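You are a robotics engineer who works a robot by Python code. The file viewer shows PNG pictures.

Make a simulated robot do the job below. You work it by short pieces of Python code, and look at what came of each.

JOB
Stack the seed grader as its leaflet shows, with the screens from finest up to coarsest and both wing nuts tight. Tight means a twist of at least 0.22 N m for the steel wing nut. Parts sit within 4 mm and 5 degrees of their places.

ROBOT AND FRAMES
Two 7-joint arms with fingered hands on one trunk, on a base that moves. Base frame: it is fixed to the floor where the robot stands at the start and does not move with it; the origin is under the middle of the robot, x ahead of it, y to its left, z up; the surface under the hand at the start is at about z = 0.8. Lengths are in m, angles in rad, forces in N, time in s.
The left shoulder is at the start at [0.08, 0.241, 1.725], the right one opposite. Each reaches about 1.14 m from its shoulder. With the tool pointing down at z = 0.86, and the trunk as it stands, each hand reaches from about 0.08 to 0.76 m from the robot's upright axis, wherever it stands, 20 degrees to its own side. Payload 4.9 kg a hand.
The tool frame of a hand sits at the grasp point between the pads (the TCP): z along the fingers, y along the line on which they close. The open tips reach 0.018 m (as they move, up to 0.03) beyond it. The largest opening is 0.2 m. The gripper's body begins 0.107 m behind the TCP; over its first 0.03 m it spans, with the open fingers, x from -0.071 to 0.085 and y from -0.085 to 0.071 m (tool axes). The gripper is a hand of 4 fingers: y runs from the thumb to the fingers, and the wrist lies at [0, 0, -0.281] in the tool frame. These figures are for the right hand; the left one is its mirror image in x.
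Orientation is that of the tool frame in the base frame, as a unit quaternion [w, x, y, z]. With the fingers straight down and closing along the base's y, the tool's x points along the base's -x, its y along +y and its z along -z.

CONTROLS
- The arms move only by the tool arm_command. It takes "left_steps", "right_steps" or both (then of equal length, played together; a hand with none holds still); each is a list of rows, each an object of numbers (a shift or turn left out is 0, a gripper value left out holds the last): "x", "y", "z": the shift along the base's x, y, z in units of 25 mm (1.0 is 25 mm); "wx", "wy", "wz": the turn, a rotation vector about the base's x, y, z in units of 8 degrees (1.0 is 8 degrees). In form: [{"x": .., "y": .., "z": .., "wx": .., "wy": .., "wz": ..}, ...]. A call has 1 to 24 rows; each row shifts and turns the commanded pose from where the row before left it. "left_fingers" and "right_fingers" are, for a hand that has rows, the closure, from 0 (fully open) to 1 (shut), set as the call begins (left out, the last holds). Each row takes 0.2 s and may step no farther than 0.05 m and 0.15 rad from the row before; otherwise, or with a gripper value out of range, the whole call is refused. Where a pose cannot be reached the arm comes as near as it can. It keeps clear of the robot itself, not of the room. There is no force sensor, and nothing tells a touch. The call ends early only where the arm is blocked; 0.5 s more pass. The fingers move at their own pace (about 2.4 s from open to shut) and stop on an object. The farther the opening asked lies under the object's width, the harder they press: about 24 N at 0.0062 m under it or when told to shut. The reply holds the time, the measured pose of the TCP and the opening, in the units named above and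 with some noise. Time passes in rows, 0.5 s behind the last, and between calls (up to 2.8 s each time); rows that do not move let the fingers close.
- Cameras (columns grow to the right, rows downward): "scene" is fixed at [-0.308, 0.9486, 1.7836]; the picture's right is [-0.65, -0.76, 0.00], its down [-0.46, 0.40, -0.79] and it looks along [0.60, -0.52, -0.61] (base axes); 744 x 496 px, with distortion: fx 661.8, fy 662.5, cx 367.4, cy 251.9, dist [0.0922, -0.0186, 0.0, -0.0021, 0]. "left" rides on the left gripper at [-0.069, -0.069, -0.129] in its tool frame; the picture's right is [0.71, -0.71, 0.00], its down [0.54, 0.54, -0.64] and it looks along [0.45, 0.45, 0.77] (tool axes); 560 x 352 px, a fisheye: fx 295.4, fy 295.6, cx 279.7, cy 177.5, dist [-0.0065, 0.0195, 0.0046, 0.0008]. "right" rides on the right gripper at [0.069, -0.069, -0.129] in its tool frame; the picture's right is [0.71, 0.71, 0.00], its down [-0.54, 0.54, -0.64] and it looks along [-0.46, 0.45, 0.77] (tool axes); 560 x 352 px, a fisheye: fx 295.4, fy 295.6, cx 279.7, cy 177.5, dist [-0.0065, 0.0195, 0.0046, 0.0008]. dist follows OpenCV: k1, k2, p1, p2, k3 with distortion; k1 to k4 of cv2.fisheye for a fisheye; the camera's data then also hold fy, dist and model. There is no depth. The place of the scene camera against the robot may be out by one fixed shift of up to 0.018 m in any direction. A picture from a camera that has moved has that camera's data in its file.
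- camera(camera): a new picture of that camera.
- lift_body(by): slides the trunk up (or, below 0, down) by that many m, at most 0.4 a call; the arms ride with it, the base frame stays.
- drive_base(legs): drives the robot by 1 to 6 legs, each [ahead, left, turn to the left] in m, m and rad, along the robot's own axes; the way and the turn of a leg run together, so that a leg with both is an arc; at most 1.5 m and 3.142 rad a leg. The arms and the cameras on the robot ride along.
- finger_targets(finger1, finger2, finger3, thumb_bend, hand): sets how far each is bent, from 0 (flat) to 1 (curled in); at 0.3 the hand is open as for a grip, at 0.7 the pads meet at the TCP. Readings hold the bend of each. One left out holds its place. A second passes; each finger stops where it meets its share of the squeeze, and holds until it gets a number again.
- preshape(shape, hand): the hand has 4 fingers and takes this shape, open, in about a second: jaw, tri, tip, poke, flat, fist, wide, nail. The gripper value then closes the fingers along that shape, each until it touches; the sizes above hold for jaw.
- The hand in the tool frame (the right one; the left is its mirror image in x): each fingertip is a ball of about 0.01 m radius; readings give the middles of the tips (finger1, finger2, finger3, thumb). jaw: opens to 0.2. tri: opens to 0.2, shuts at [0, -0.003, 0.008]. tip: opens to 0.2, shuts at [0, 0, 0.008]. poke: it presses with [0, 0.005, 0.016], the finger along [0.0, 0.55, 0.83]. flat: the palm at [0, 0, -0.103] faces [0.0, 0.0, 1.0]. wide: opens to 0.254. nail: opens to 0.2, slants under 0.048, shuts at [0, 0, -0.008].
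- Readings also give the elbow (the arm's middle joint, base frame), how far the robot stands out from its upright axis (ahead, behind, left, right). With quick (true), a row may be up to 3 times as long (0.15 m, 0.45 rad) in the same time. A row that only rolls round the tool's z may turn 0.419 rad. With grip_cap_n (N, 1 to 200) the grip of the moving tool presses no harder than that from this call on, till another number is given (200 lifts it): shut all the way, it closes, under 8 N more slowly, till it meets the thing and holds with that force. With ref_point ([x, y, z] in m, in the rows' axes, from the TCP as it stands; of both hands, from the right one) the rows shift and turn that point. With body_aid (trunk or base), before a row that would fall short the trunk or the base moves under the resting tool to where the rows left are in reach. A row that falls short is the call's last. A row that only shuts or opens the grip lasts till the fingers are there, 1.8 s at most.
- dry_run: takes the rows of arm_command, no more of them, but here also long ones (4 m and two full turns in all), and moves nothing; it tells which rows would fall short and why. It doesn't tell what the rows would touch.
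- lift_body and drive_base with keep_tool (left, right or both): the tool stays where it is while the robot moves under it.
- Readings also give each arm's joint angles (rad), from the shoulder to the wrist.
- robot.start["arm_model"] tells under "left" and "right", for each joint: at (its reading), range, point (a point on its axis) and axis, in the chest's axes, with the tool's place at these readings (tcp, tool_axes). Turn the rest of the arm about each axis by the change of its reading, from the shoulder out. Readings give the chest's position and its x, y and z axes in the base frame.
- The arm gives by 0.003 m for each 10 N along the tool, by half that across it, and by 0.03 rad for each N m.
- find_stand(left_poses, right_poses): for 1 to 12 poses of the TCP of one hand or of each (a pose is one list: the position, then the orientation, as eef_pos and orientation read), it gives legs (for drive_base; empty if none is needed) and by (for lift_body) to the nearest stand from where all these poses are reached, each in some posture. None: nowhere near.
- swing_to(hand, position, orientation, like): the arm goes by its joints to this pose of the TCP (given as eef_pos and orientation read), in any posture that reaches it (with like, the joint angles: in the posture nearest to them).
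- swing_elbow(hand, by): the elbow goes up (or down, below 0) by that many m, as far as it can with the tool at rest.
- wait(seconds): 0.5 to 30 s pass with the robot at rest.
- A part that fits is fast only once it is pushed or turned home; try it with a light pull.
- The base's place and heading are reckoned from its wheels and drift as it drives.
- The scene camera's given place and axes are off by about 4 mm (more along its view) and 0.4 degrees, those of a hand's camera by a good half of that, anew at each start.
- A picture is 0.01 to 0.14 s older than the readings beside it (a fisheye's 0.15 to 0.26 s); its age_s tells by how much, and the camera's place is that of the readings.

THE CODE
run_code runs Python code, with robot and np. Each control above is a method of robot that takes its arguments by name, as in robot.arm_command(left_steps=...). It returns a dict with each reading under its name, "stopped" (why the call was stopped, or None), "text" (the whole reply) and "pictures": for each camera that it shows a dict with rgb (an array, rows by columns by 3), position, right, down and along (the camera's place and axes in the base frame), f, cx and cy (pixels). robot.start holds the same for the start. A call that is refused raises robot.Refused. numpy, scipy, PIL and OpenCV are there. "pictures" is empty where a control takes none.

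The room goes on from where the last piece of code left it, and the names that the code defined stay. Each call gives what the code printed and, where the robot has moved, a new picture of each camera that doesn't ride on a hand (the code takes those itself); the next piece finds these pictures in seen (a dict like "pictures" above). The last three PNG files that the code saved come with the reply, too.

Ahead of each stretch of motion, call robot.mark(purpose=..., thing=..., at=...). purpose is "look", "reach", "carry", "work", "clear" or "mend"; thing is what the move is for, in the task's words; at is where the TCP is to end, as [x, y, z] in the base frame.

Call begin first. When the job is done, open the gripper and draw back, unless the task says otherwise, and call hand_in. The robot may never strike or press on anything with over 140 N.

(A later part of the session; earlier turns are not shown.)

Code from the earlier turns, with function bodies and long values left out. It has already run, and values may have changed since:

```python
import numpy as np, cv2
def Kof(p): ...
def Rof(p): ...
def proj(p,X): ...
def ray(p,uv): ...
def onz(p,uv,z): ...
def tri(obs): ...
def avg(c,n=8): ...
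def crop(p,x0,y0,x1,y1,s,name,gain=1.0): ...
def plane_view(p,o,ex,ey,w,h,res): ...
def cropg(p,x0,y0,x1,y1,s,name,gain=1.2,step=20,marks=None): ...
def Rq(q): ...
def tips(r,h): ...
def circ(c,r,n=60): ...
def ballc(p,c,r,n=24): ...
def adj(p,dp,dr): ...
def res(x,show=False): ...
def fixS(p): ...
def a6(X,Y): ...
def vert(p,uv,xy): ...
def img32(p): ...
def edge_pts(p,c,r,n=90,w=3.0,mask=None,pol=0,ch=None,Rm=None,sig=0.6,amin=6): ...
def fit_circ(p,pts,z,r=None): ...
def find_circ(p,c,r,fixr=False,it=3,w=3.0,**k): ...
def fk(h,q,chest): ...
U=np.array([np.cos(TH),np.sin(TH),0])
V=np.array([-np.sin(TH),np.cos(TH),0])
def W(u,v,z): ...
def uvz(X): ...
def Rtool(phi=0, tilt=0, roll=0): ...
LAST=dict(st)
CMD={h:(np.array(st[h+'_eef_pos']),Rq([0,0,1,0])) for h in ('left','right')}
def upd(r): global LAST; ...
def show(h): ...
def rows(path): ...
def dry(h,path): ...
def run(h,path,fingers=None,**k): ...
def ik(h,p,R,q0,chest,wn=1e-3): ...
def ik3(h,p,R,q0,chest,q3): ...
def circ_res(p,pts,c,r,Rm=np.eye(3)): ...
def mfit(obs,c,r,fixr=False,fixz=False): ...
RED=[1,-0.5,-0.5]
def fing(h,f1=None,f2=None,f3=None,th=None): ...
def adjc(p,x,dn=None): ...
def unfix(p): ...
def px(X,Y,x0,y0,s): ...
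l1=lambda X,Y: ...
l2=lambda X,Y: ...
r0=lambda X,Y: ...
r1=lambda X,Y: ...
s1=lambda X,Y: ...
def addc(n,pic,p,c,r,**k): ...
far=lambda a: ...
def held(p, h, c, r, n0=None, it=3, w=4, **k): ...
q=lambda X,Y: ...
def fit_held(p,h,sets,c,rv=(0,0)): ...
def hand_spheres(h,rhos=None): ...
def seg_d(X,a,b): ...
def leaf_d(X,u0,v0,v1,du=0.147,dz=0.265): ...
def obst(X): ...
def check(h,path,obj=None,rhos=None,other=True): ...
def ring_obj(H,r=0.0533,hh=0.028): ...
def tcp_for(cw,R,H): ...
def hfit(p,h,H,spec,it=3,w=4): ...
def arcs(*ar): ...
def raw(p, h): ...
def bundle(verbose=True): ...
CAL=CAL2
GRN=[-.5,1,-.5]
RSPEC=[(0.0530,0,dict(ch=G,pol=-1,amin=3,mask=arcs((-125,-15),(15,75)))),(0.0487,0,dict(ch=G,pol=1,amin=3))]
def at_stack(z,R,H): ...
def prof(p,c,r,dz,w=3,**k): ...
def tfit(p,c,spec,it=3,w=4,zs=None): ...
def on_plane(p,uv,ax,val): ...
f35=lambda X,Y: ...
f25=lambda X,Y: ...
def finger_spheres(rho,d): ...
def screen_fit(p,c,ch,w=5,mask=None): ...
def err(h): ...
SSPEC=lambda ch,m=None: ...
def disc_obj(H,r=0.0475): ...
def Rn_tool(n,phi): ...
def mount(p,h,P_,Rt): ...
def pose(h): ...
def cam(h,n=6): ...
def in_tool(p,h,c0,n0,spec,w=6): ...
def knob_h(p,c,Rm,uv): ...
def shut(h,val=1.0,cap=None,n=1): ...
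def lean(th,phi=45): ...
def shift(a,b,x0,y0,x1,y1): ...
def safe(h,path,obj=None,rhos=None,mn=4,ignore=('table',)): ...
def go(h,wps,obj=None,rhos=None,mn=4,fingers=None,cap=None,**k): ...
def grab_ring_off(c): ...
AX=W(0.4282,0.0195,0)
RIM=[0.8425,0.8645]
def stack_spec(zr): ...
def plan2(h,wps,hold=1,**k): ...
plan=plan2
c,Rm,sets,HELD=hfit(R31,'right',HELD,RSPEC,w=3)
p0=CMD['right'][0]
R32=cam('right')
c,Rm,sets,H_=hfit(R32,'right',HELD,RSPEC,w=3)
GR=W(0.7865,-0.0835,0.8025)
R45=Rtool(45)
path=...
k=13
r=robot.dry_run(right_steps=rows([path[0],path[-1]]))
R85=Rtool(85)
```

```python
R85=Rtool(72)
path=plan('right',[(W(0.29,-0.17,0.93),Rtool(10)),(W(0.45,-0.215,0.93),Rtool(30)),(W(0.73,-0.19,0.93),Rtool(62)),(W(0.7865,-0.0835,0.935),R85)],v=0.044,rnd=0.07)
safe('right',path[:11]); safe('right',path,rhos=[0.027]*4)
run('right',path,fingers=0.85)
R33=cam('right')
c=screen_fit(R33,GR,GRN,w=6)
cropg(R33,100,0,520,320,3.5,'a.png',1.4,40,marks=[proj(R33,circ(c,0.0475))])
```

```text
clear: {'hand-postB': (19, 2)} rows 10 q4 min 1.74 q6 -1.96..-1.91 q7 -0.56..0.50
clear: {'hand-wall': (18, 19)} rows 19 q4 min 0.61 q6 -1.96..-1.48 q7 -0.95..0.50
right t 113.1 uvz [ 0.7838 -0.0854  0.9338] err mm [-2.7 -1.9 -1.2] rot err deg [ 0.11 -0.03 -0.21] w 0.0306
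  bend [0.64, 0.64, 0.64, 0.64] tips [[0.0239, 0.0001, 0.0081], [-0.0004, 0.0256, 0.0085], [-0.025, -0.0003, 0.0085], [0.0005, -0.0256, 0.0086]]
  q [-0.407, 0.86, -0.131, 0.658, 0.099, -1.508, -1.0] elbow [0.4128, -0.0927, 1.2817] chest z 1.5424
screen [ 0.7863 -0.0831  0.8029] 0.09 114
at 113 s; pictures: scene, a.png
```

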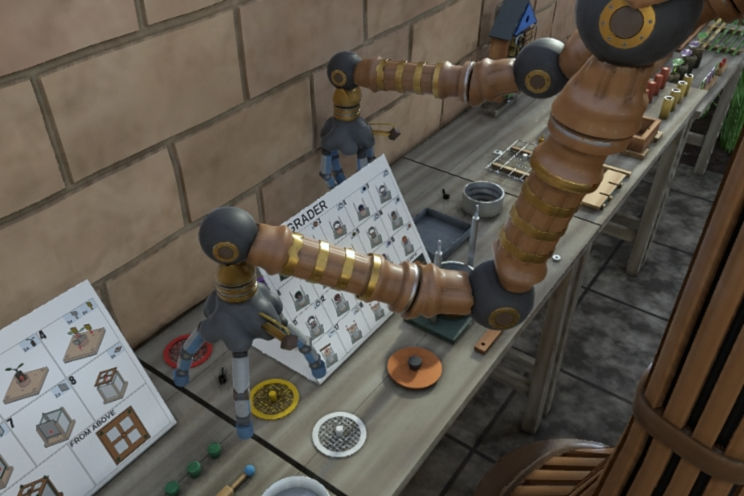

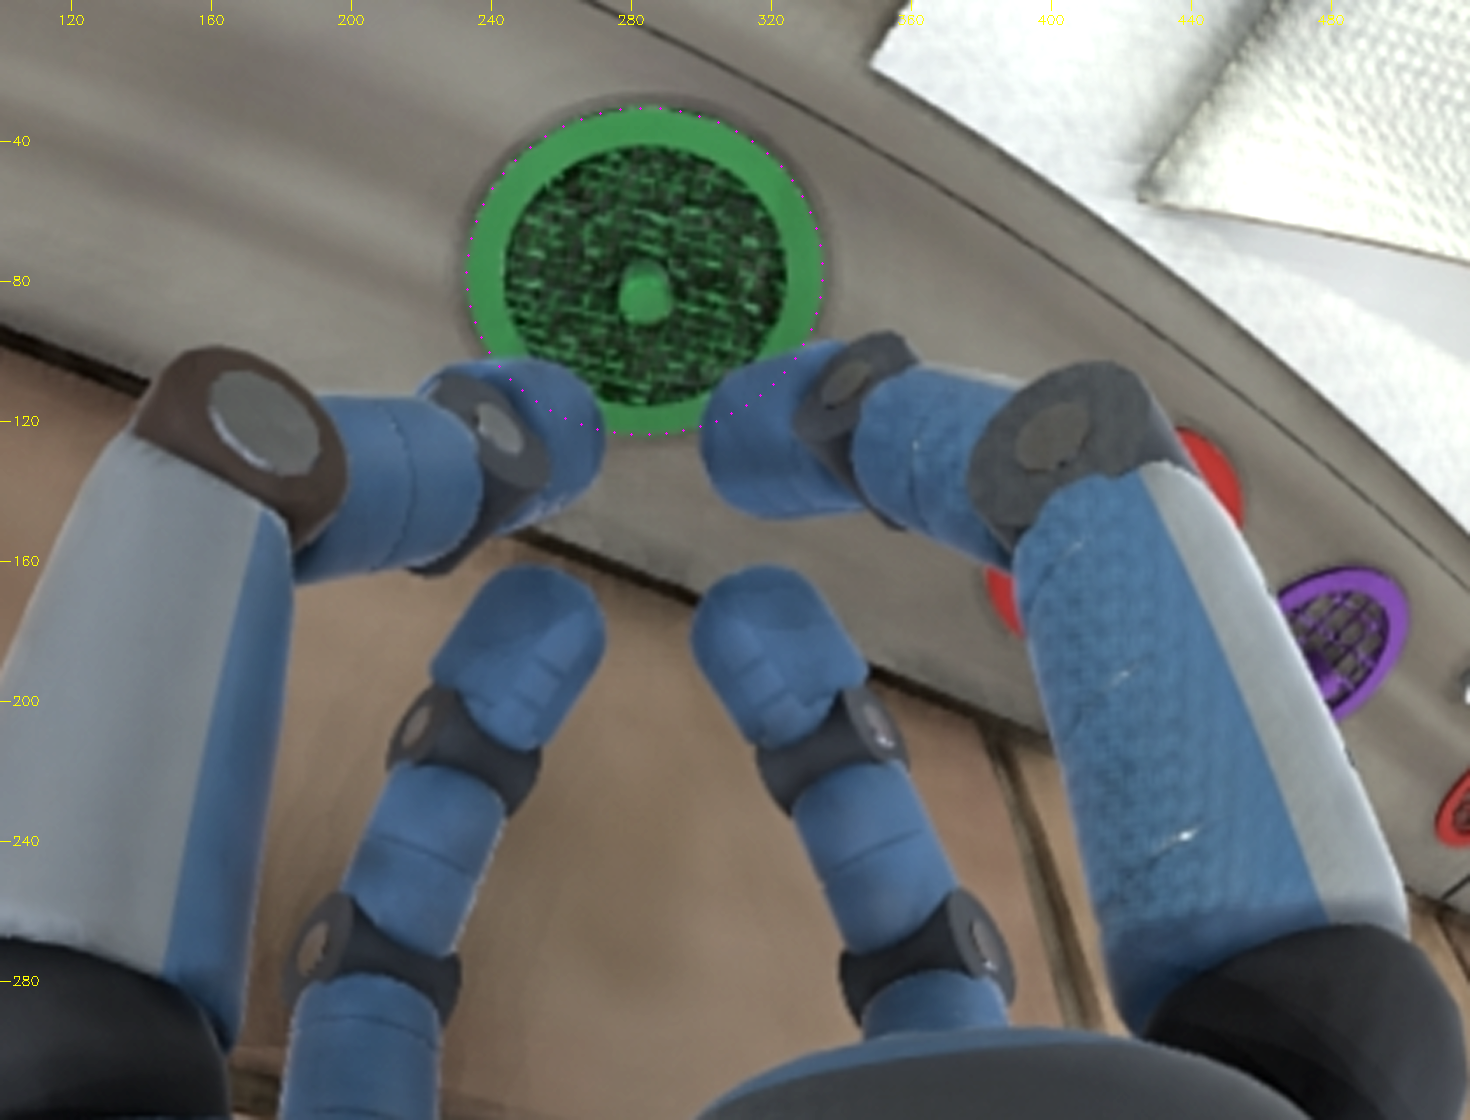

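```python
GR=c
print('second red',uvz(onz(R33,[f35(1243,500),f35(988,590)],0.8025)),uvz(onz(R33,f35(1115,530),0.8025)))
sv_=LAST['chest position']; sl_=(LAST['left_eef_pos'],)
LAST['chest position']=[sv_[0],sv_[1],sv_[2]-0.095]
check('right',[(GR+[0,0,0.04],R85),(GR+[0,0,0.019],R85)])
q,e,pts=ik('right',GR+[0,0,0.019],R85,LAST['right_joint angles'],np.array(LAST['chest position'])); print(q.round(2),e,uvz(pts[3]))
X=uvz(np.array([pts[3]+k*(pts[5]-pts[3]) for k in np.linspace(0,1,30)])); print('forearm axis to leaflet',obst(X)['leaflet'].min())
LAST['chest position']=sv_
print(uvz(tips(LAST,'left')).round(3))
```

```text
second red [[0.75232845 0.12772585 0.8025    ]
 [0.82737323 0.06753772 0.8025    ]] [0.78615044 0.09212662 0.8025    ]
clear: {'hand-wall': (20, 1), 'hand-table': (3, 1), 'arm-leaflet': (24, 1)} rows 1 q4 min 0.56 q6 -1.48..-1.45 q7 -1.01..-1.01
[-0.41  0.89 -0.13  0.56  0.1  -1.45 -1.01] 2.0667529687634514e-08 [ 0.3891635  -0.1770887   1.19705867]
forearm axis to leaflet 0.07569473513244222
[[0.455 0.428 0.941]
 [0.61  0.414 0.941]
 [0.623 0.568 0.94 ]
 [0.468 0.582 0.94 ]]
at 113 s; pictures: none, as the robot has not moved
```

```python
def lift(by):
    r=upd(robot.lift_body(by=by))
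    for h in CMD: CMD[h]=(CMD[h][0]+[0,0,by],CMD[h][1])
    show('right'); print('left',uvz(pose('left')[0]).round(4),uvz(err('left')).round(4))
lift(-0.095)
R34=cam('right'); P_,Rt=pose('right')
c,Rm,sets,H_=hfit(R34,'right',((GR-P_)@Rt,Rt.T),SSPEC(GRN),w=6)
cropg(R34,100,0,560,320,3.2,'a.png',1.4,40,marks=[sets[0][0]])
```

```text
right t 114.8 uvz [ 0.7856 -0.0868  0.8407] err mm [-0.9 -3.3  0.7] rot err deg [-0.11  0.03  0.01] w 0.0306
  bend [0.64, 0.64, 0.64, 0.64] tips [[0.0239, 0.0001, 0.0081], [-0.0004, 0.0256, 0.0085], [-0.025, -0.0003, 0.0085], [0.0005, -0.0256, 0.0086]]
  q [-0.415, 0.864, -0.099, 0.649, 0.075, -1.508, -1.016] elbow [0.4119, -0.0905, 1.1903] chest z 1.4482
left [0.538  0.498  0.8537] [-0.002  -0.002   0.0037]
centre [ 0.7874 -0.0835  0.8031] in tool [-0.0006  0.0039  0.037 ] normal lean deg (u,v) [-0.52 -0.35] res 0.15 [80]
at 115 s; pictures: scene, a.png
```

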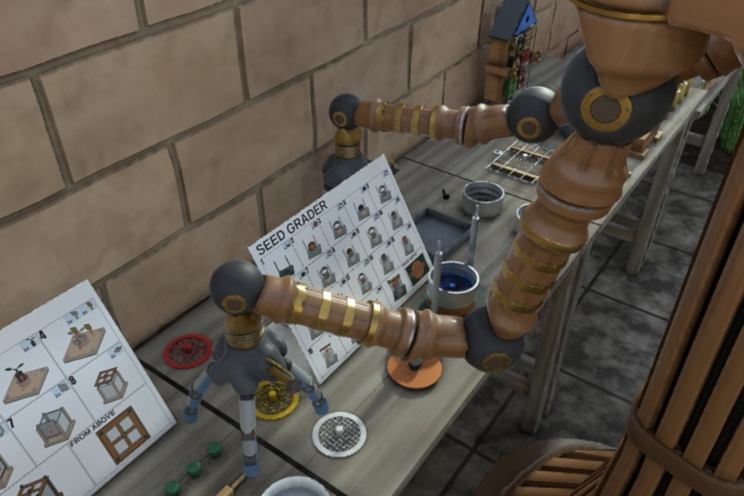

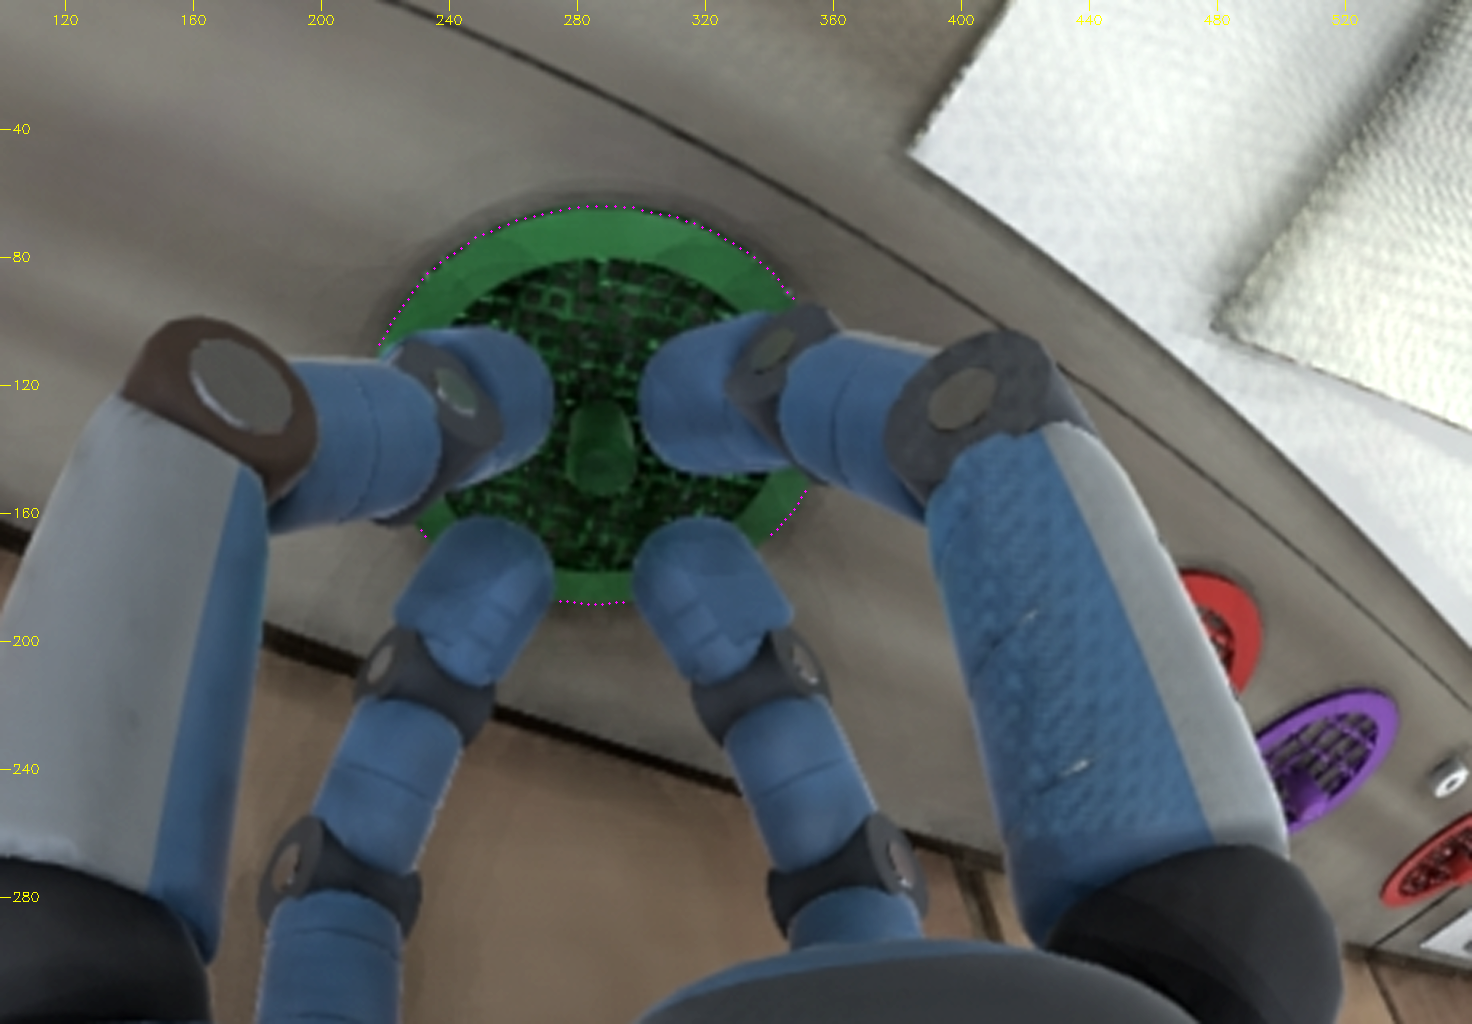

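```python
show('right'); show('left')
p=cam('right')
from PIL import Image
Image.fromarray(np.clip(p['rgb'],0,255).astype(np.uint8)).resize((1120,704),Image.LANCZOS).save('r.png')
S=adjc(avg('scene',8),CAL['S'])
Image.fromarray(np.clip(S['rgb'],0,255).astype(np.uint8)).resize((1488,992),Image.LANCZOS).save('s.png')
print(c,uvz(c),H_)
print(CMD['right'])
print(SSPEC(GRN))
print(LAST.keys())
```

```text
right t 114.8 uvz [ 0.7856 -0.0869  0.8402] err mm [-0.9 -3.4  0.2] rot err deg [-0.07  0.02  0.11] w 0.0306
  bend [0.64, 0.64, 0.64, 0.64] tips [[0.0239, 0.0001, 0.0081], [-0.0004, 0.0256, 0.0085], [-0.025, -0.0003, 0.0085], [0.0005, -0.0256, 0.0086]]
  q [-0.415, 0.864, -0.099, 0.649, 0.075, -1.508, -1.016] elbow [0.4119, -0.0905, 1.1903] chest z 1.4482
left t 114.8 uvz [0.538  0.498  0.8537] err mm [-2.  -2.   3.7] rot err deg [-0.25  0.06 -0.06] w 0.1998
  bend [0.3, 0.3, 0.3, 0.3] tips [[-0.1095, -0.0001, 0.0077], [-0.0001, 0.1104, 0.0078], [0.1092, 0.0003, 0.0085], [-0.0005, -0.1095, 0.008]]
  q [0.389, 0.136, 0.506, 1.864, -0.066, -1.979, -1.555] elbow [0.1622, 0.2958, 1.0094] chest z 1.4482
[0.78529156 0.10127791 0.80311108] [ 0.78738363 -0.08346896  0.80311108] (array([-0.00060237,  0.00387294,  0.03704115]), array([[-0.99690539,  0.07831969,  0.0067576 ],
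       [ 0.07825112,  0.99688476, -0.00987627],
       [-0.00751006, -0.00931691, -0.99992839]]))
(array([0.78443918, 0.10104294, 0.84      ]), array([[-0.99677888,  0.08019892,  0.        ],
       [ 0.08019892,  0.99677888,  0.        ],
       [ 0.        ,  0.        , -1.        ]]))
[(0.0475, 0, {'ch': [-0.5, 1, -0.5], 'pol': -1, 'mask': None})]
dict_keys(['stopped', 'text', 't', 'left_eef_pos', 'left_orientation', 'left_width', 'left_shape', 'left_bend', 'left_fingertips', 'left_joint angles', 'left_elbow', 'right_eef_pos', 'right_orientation', 'right_width', 'right_shape', 'right_bend', 'right_fingertips', 'right_joint angles', 'right_elbow', 'trunk travel left (down, up)', 'robot x, y, heading', 'stands out', 'chest position', 'chest axes', 'pictures', 'arm_model', "right joints allow a turn about the tool's z of", 'left hand out of reach, approached as far as the arm can', "left joints allow a turn about the tool's z of"])
at 115 s; pictures: r.png, s.png
```

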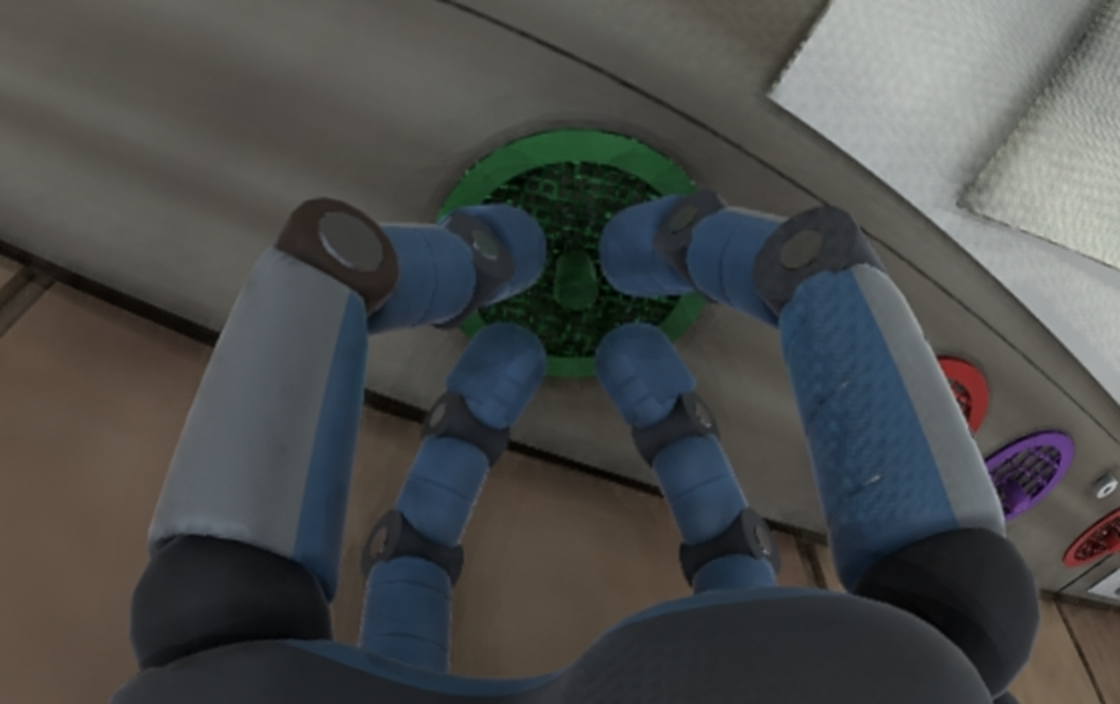

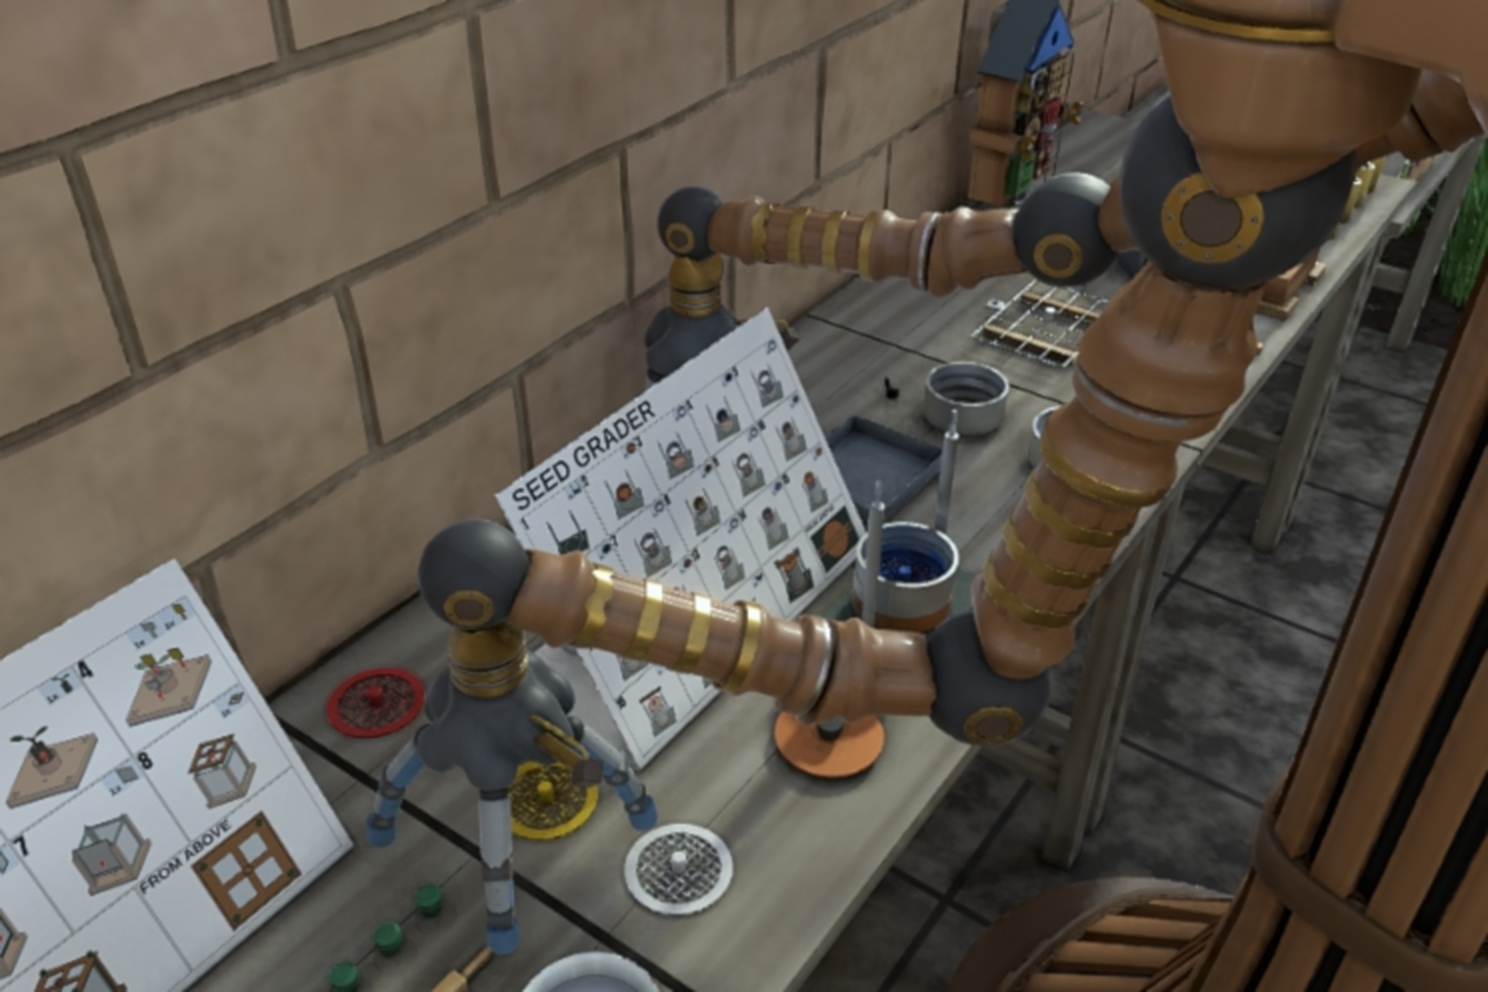

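```python
c,Rm,sets,H_=hfit(p,'right',H_,SSPEC(GRN,arcs((10,170),(-130,-80))),w=3)
cropg(p,200,50,370,200,6,'r.png',gain=1.6,marks=[s[0] for s in sets])
```

```text
centre [ 0.7873 -0.0835  0.8033] in tool [-0.0006  0.0038  0.0369] normal lean deg (u,v) [-0.52 -0.18] res 0.11 [48]
at 115 s; pictures: r.png
```

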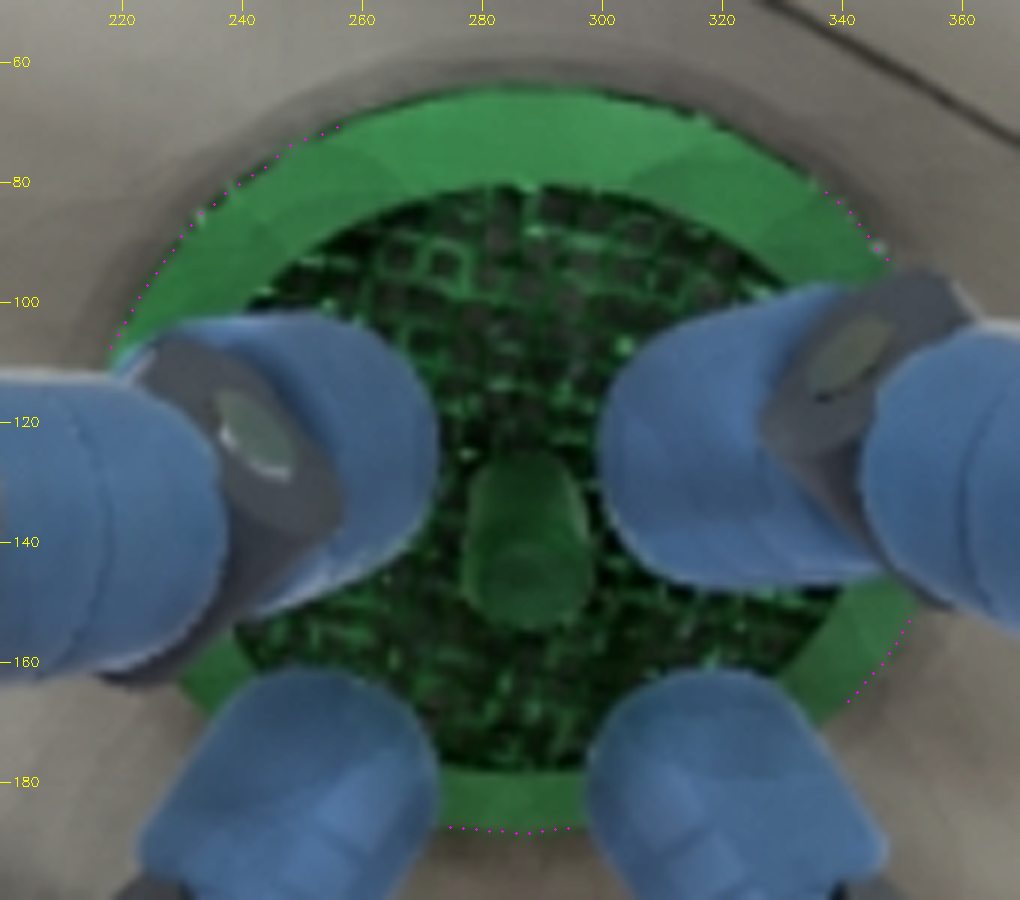

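```python
P_,Rt=pose('right')
tgt=CMD['right'][0]+Rt@(H_[0]-np.array([0,0,0.0213]))
robot.mark(purpose='reach',thing='green screen',at=[float(x) for x in tgt])
go('right',[(tgt,None)],v=0.008,acc=2)
p=cam('right')
c,Rm,sets,H_=hfit(p,'right',((c-pose('right')[0])@pose('right')[1],pose('right')[1].T),SSPEC(GRN),w=4)
cropg(p,180,40,390,220,5,'r.png',gain=1.6,marks=[s[0] for s in sets])
```

```text
clear: {'hand-wall': (18, 5), 'hand-table': (5, 5), 'arm-leaflet': (25, 5)} rows 5 q4 min 0.54 q6 -1.50..-1.44 q7 -1.01..-1.01
right t 116.1 uvz [ 0.7882 -0.0833  0.8234] err mm [ 0.1 -3.3 -1. ] rot err deg [-0.08  0.14  0.01] w 0.0306
  bend [0.64, 0.64, 0.64, 0.64] tips [[0.0239, 0.0001, 0.0081], [-0.0004, 0.0256, 0.0085], [-0.025, -0.0003, 0.0085], [0.0005, -0.0256, 0.0086]]
  q [-0.426, 0.901, -0.099, 0.539, 0.077, -1.436, -1.014] elbow [0.4208, -0.0832, 1.2023] chest z 1.4481
centre [ 0.7876 -0.0829  0.8021] in tool [ 0.0001 -0.0003  0.021 ] normal lean deg (u,v) [-0.52  0.23] res 0.1 [63]
at 116 s; pictures: scene, r.png
```

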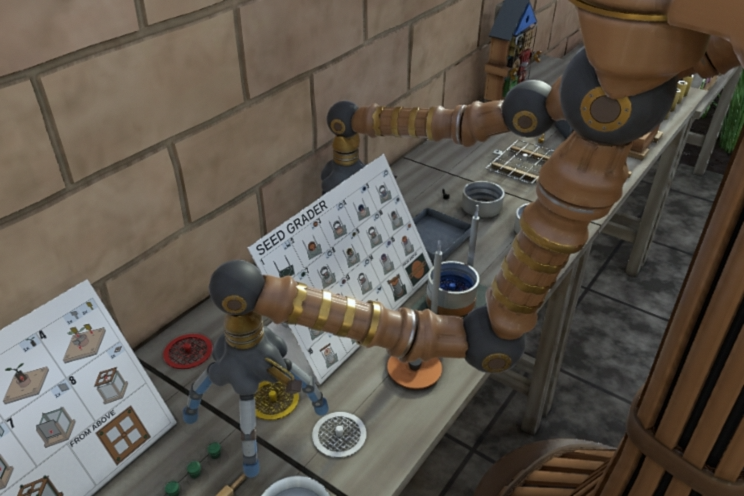

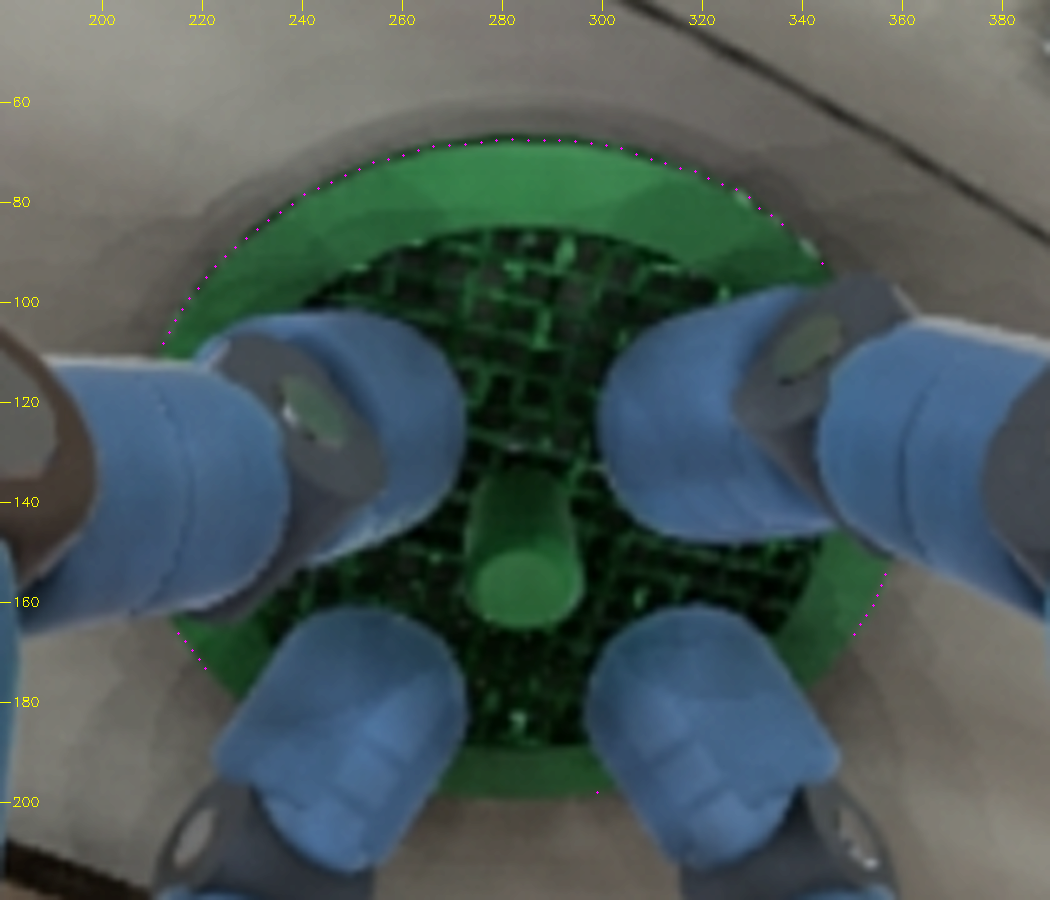

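```python
shut('right',1.0,cap=7,n=6)
p=cam('right')
c,Rm,sets,H_=hfit(p,'right',H_,SSPEC(GRN),w=4)
cropg(p,180,40,390,220,5,'r.png',gain=1.6,marks=[s[0] for s in sets])
```

```text
right t 118.1 uvz [ 0.7883 -0.0834  0.8236] err mm [ 0.2 -3.3 -0.8] rot err deg [0.03 0.11 0.01] w 0.0079
  bend [0.68, 0.68, 0.68, 0.68] tips [[0.0137, -0.0009, 0.0083], [0.0001, 0.0131, 0.0086], [-0.0149, 0.0004, 0.0084], [0.0004, -0.015, 0.0094]]
  q [-0.426, 0.899, -0.098, 0.543, 0.077, -1.436, -1.014] elbow [0.4211, -0.0847, 1.2019] chest z 1.4481
centre [ 0.7879 -0.0829  0.8019] in tool [-0.     -0.0003  0.0215] normal lean deg (u,v) [-0.58 -0.17] res 0.1 [76]
at 118 s; pictures: scene, r.png
```

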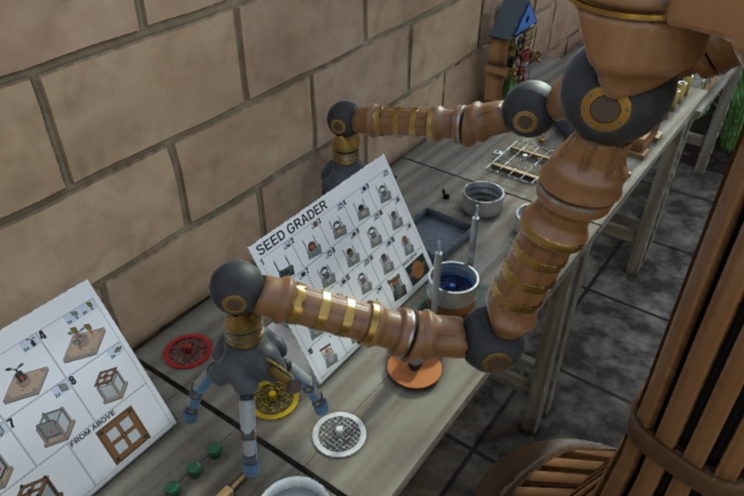

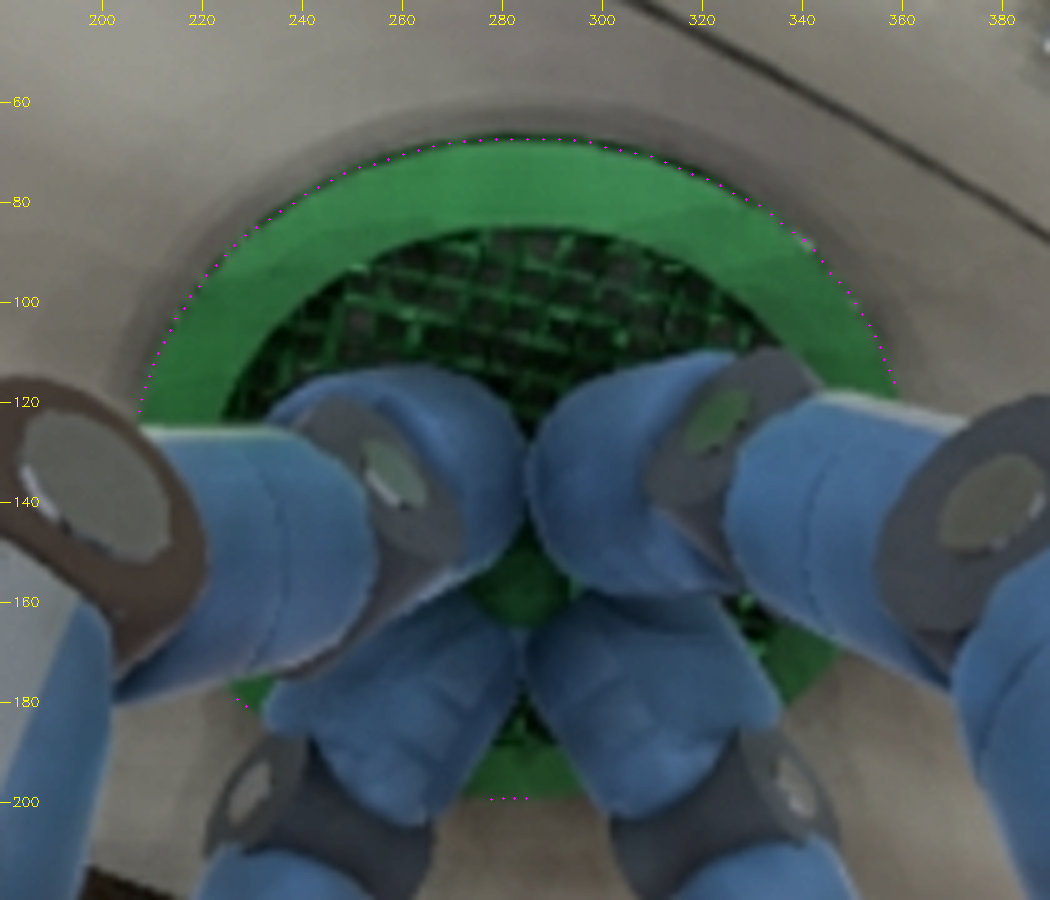

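```python
print(knob_h(p,c,Rm,np.array(px(523,588,180,40,5))))
robot.mark(purpose='carry',thing='green screen',at=[float(x) for x in AX+[0,0,0.892]])
go('right',[(CMD['right'][0]+W(-0.003,-0.001,0.014),None)],v=0.007,acc=2)
p=cam('right')
c,Rm,sets,H_=hfit(p,'right',H_,SSPEC(GRN),w=6)
cropg(p,180,40,390,220,5,'r.png',gain=1.6,marks=[s[0] for s in sets])
```

```text
(np.float64(0.0155), np.float64(0.1558199897695286))
clear: {'hand-wall': (23, 1), 'hand-table': (6, 1), 'arm-leaflet': (25, 1)} rows 5 q4 min 0.56 q6 -1.51..-1.45 q7 -1.01..-1.01
right t 119.6 uvz [ 0.7845 -0.084   0.8377] err mm [-0.7 -2.9 -0.7] rot err deg [-0.11  0.03  0.01] w 0.0092
  bend [0.68, 0.68, 0.68, 0.68] tips [[0.0137, -0.0009, 0.0083], [0.0001, 0.0131, 0.0086], [-0.0149, 0.0004, 0.0084], [-0.0002, -0.0155, 0.0078]]
  q [-0.421, 0.866, -0.099, 0.644, 0.075, -1.504, -1.012] elbow [0.4122, -0.0839, 1.1923] chest z 1.4481
centre [ 0.7847 -0.0845  0.8167] in tool [ 0.0001 -0.0004  0.0218] normal lean deg (u,v) [-0.28  0.7 ] res 0.19 [85]
at 120 s; pictures: scene, r.png
```

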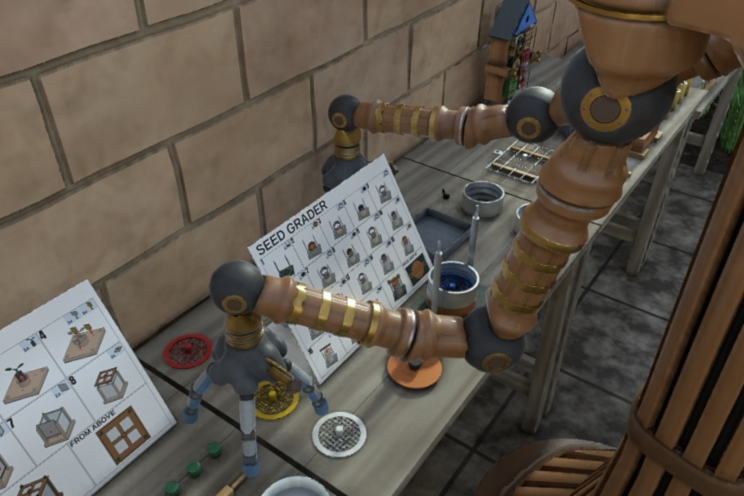

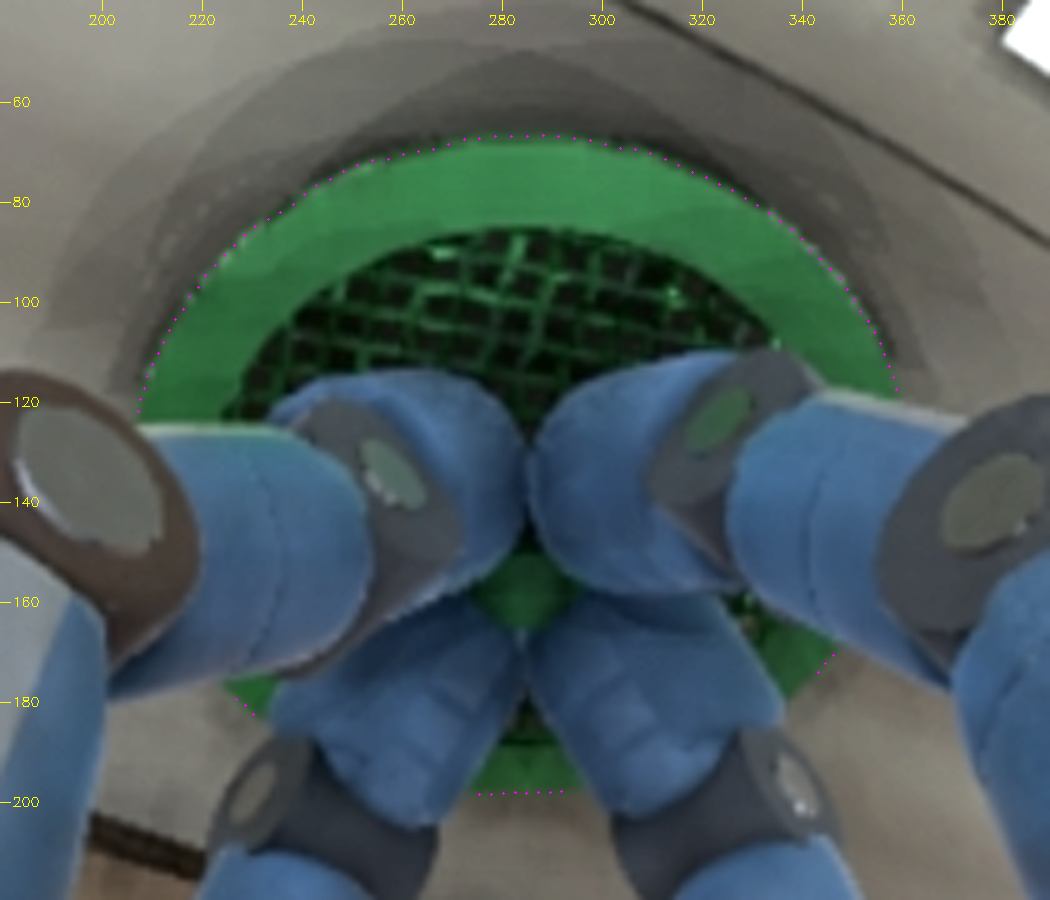

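```python
HELD=H_
p=cam('right',16); PG1=p
cropg(p,420,130,560,320,6,'r.png',gain=1.5,marks=None)
for nm,cc in dict(red2=W(0.787,0.092,0.8025),purple=W(0.79,0.226,0.8025),red1=W(0.786,0.444,0.8025)).items(): print(nm,proj(p,cc))
```

```text
red2 [[450.36369163 212.28676069]]
purple [[506.09780955 243.86978048]]
red1 [[554.79485002 267.33361135]]
at 120 s; pictures: r.png
```

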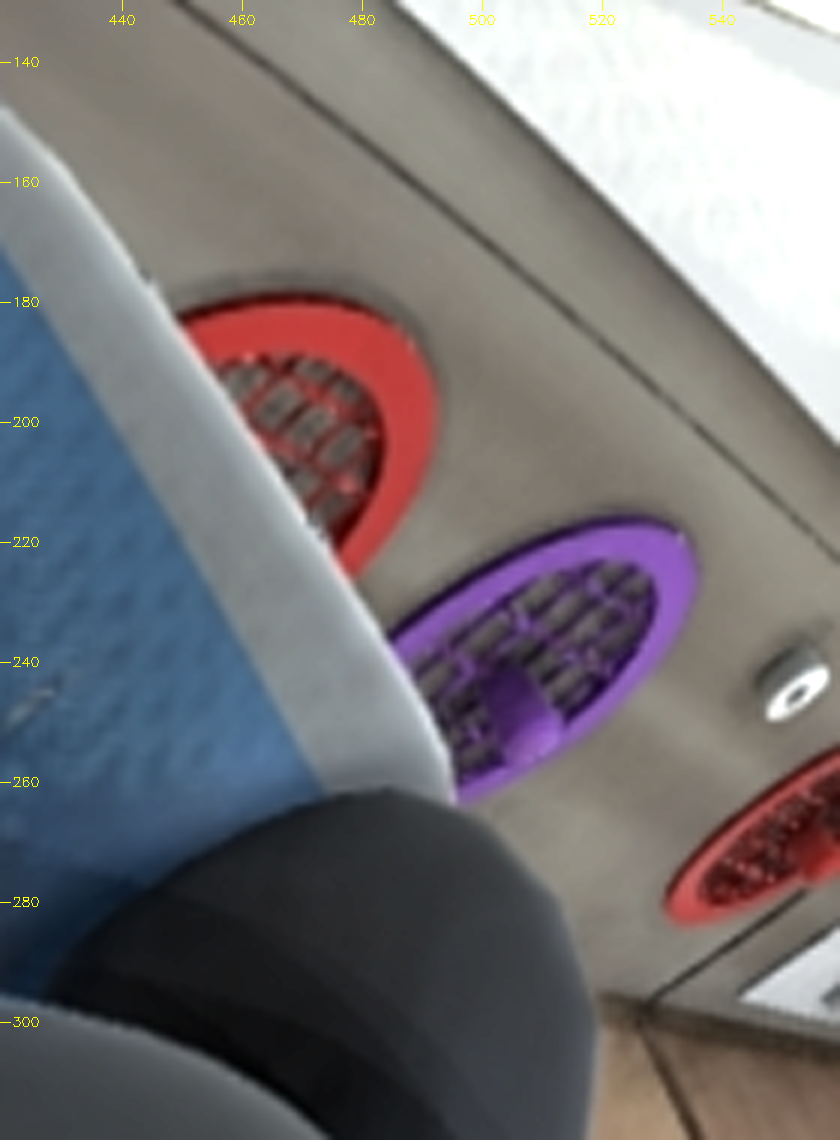

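```python
def topv(p,c,half=0.055,res=0.0003,gain=1.5):
    im=plane_view(p,np.array(c)+half*U+half*V,-V,-U,2*half,2*half,res); return (im.astype(float)*gain).clip(0,255).astype(np.uint8)
c_r2=screen_fit(p,W(0.787,0.092,0.8025),RED,w=8,mask=arcs((-40,90)))
c_pu=screen_fit(p,W(0.79,0.226,0.8025),[0.3,-1,0.7],w=8)
PL=cam('left',16); S=adjc(avg('scene',16),CAL['S'])
ims=[topv(p,c),topv(p,c_r2),topv(p,c_pu)]
ims2=[topv(S,W(0.786,0.444,0.8025)),topv(S,W(0.417,0.424,0.8025),gain=1),topv(PL,W(0.565,0.4345,0.8025))]
ims3=[topv(PL,W(0.786,0.444,0.8025)),topv(p,W(0.786,0.444,0.8025)),topv(S,W(0.565,0.4345,0.8025))]
Image.fromarray(np.vstack([np.hstack(ims),np.hstack(ims2),np.hstack(ims3)])).save('r.png')
Image.fromarray(PL['rgb']).resize((1120,704),Image.LANCZOS).save('l.png')
```

```text
Traceback (most recent call last):
  File "code19", line 13, in mfit
    so=least_squares(f,np.r_[c,r],loss='cauchy',f_scale=0.4,x_scale=0.01); return so.x[:3],so.x[3],np.median(np.abs(so.fun))
  File "code19", line 12, in f
    return np.concatenate([circ_res(p,pts,cc,r if fixr else x[3]) for p,pts in obs]+[1e-3*(x-np.r_[c,r])])
                           ~~~~~~~~^^^^^^^^^^^^^^^^^^^^^^^^^^^^^^
  File "code19", line 5, in circ_res
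    d=ray(p,pts); n=Rm[:,2]; t=((c-p['position'])@n)/(d@n); X=p['position']+d*t[:,None]
  File "code2", line 18, in ray
    x=(uv[:,0]-p['cx'])/p['f']; y=(uv[:,1]-p['cy'])/p['fy']; td=np.hypot(x,y); th=td.copy(); k=p['dist']
       ~~^^^^^
IndexError: index 0 is out of bounds for axis 1 with size 0
at 120 s; pictures: none, as the robot has not moved
```

```python
def topv(p,c,half=0.06,res=0.0003,gain=1.5):
    im=plane_view(p,np.array(c)+half*U+half*V,-V,-U,2*half,2*half,res); return (im.astype(float)*gain).clip(0,255).astype(np.uint8)
p=PG1
c_r2=W(0.787,0.092,0.8025); c_pu=W(0.79,0.226,0.8025)
PL=cam('left',16); S=adjc(avg('scene',16),CAL['S'])
ims=[topv(p,c),topv(p,c_r2),topv(p,c_pu)]
ims2=[topv(S,W(0.786,0.444,0.8025)),topv(S,W(0.417,0.424,0.8025),gain=1),topv(PL,W(0.565,0.4345,0.8025))]
ims3=[topv(PL,W(0.786,0.444,0.8025)),topv(p,W(0.786,0.444,0.8025)),topv(S,W(0.565,0.4345,0.8025))]
Image.fromarray(np.vstack([np.hstack(ims),np.hstack(ims2),np.hstack(ims3)])).save('r.png')
Image.fromarray(PL['rgb']).resize((1120,704),Image.LANCZOS).save('l.png')
```

```text
at 120 s; pictures: r.png, l.png
```

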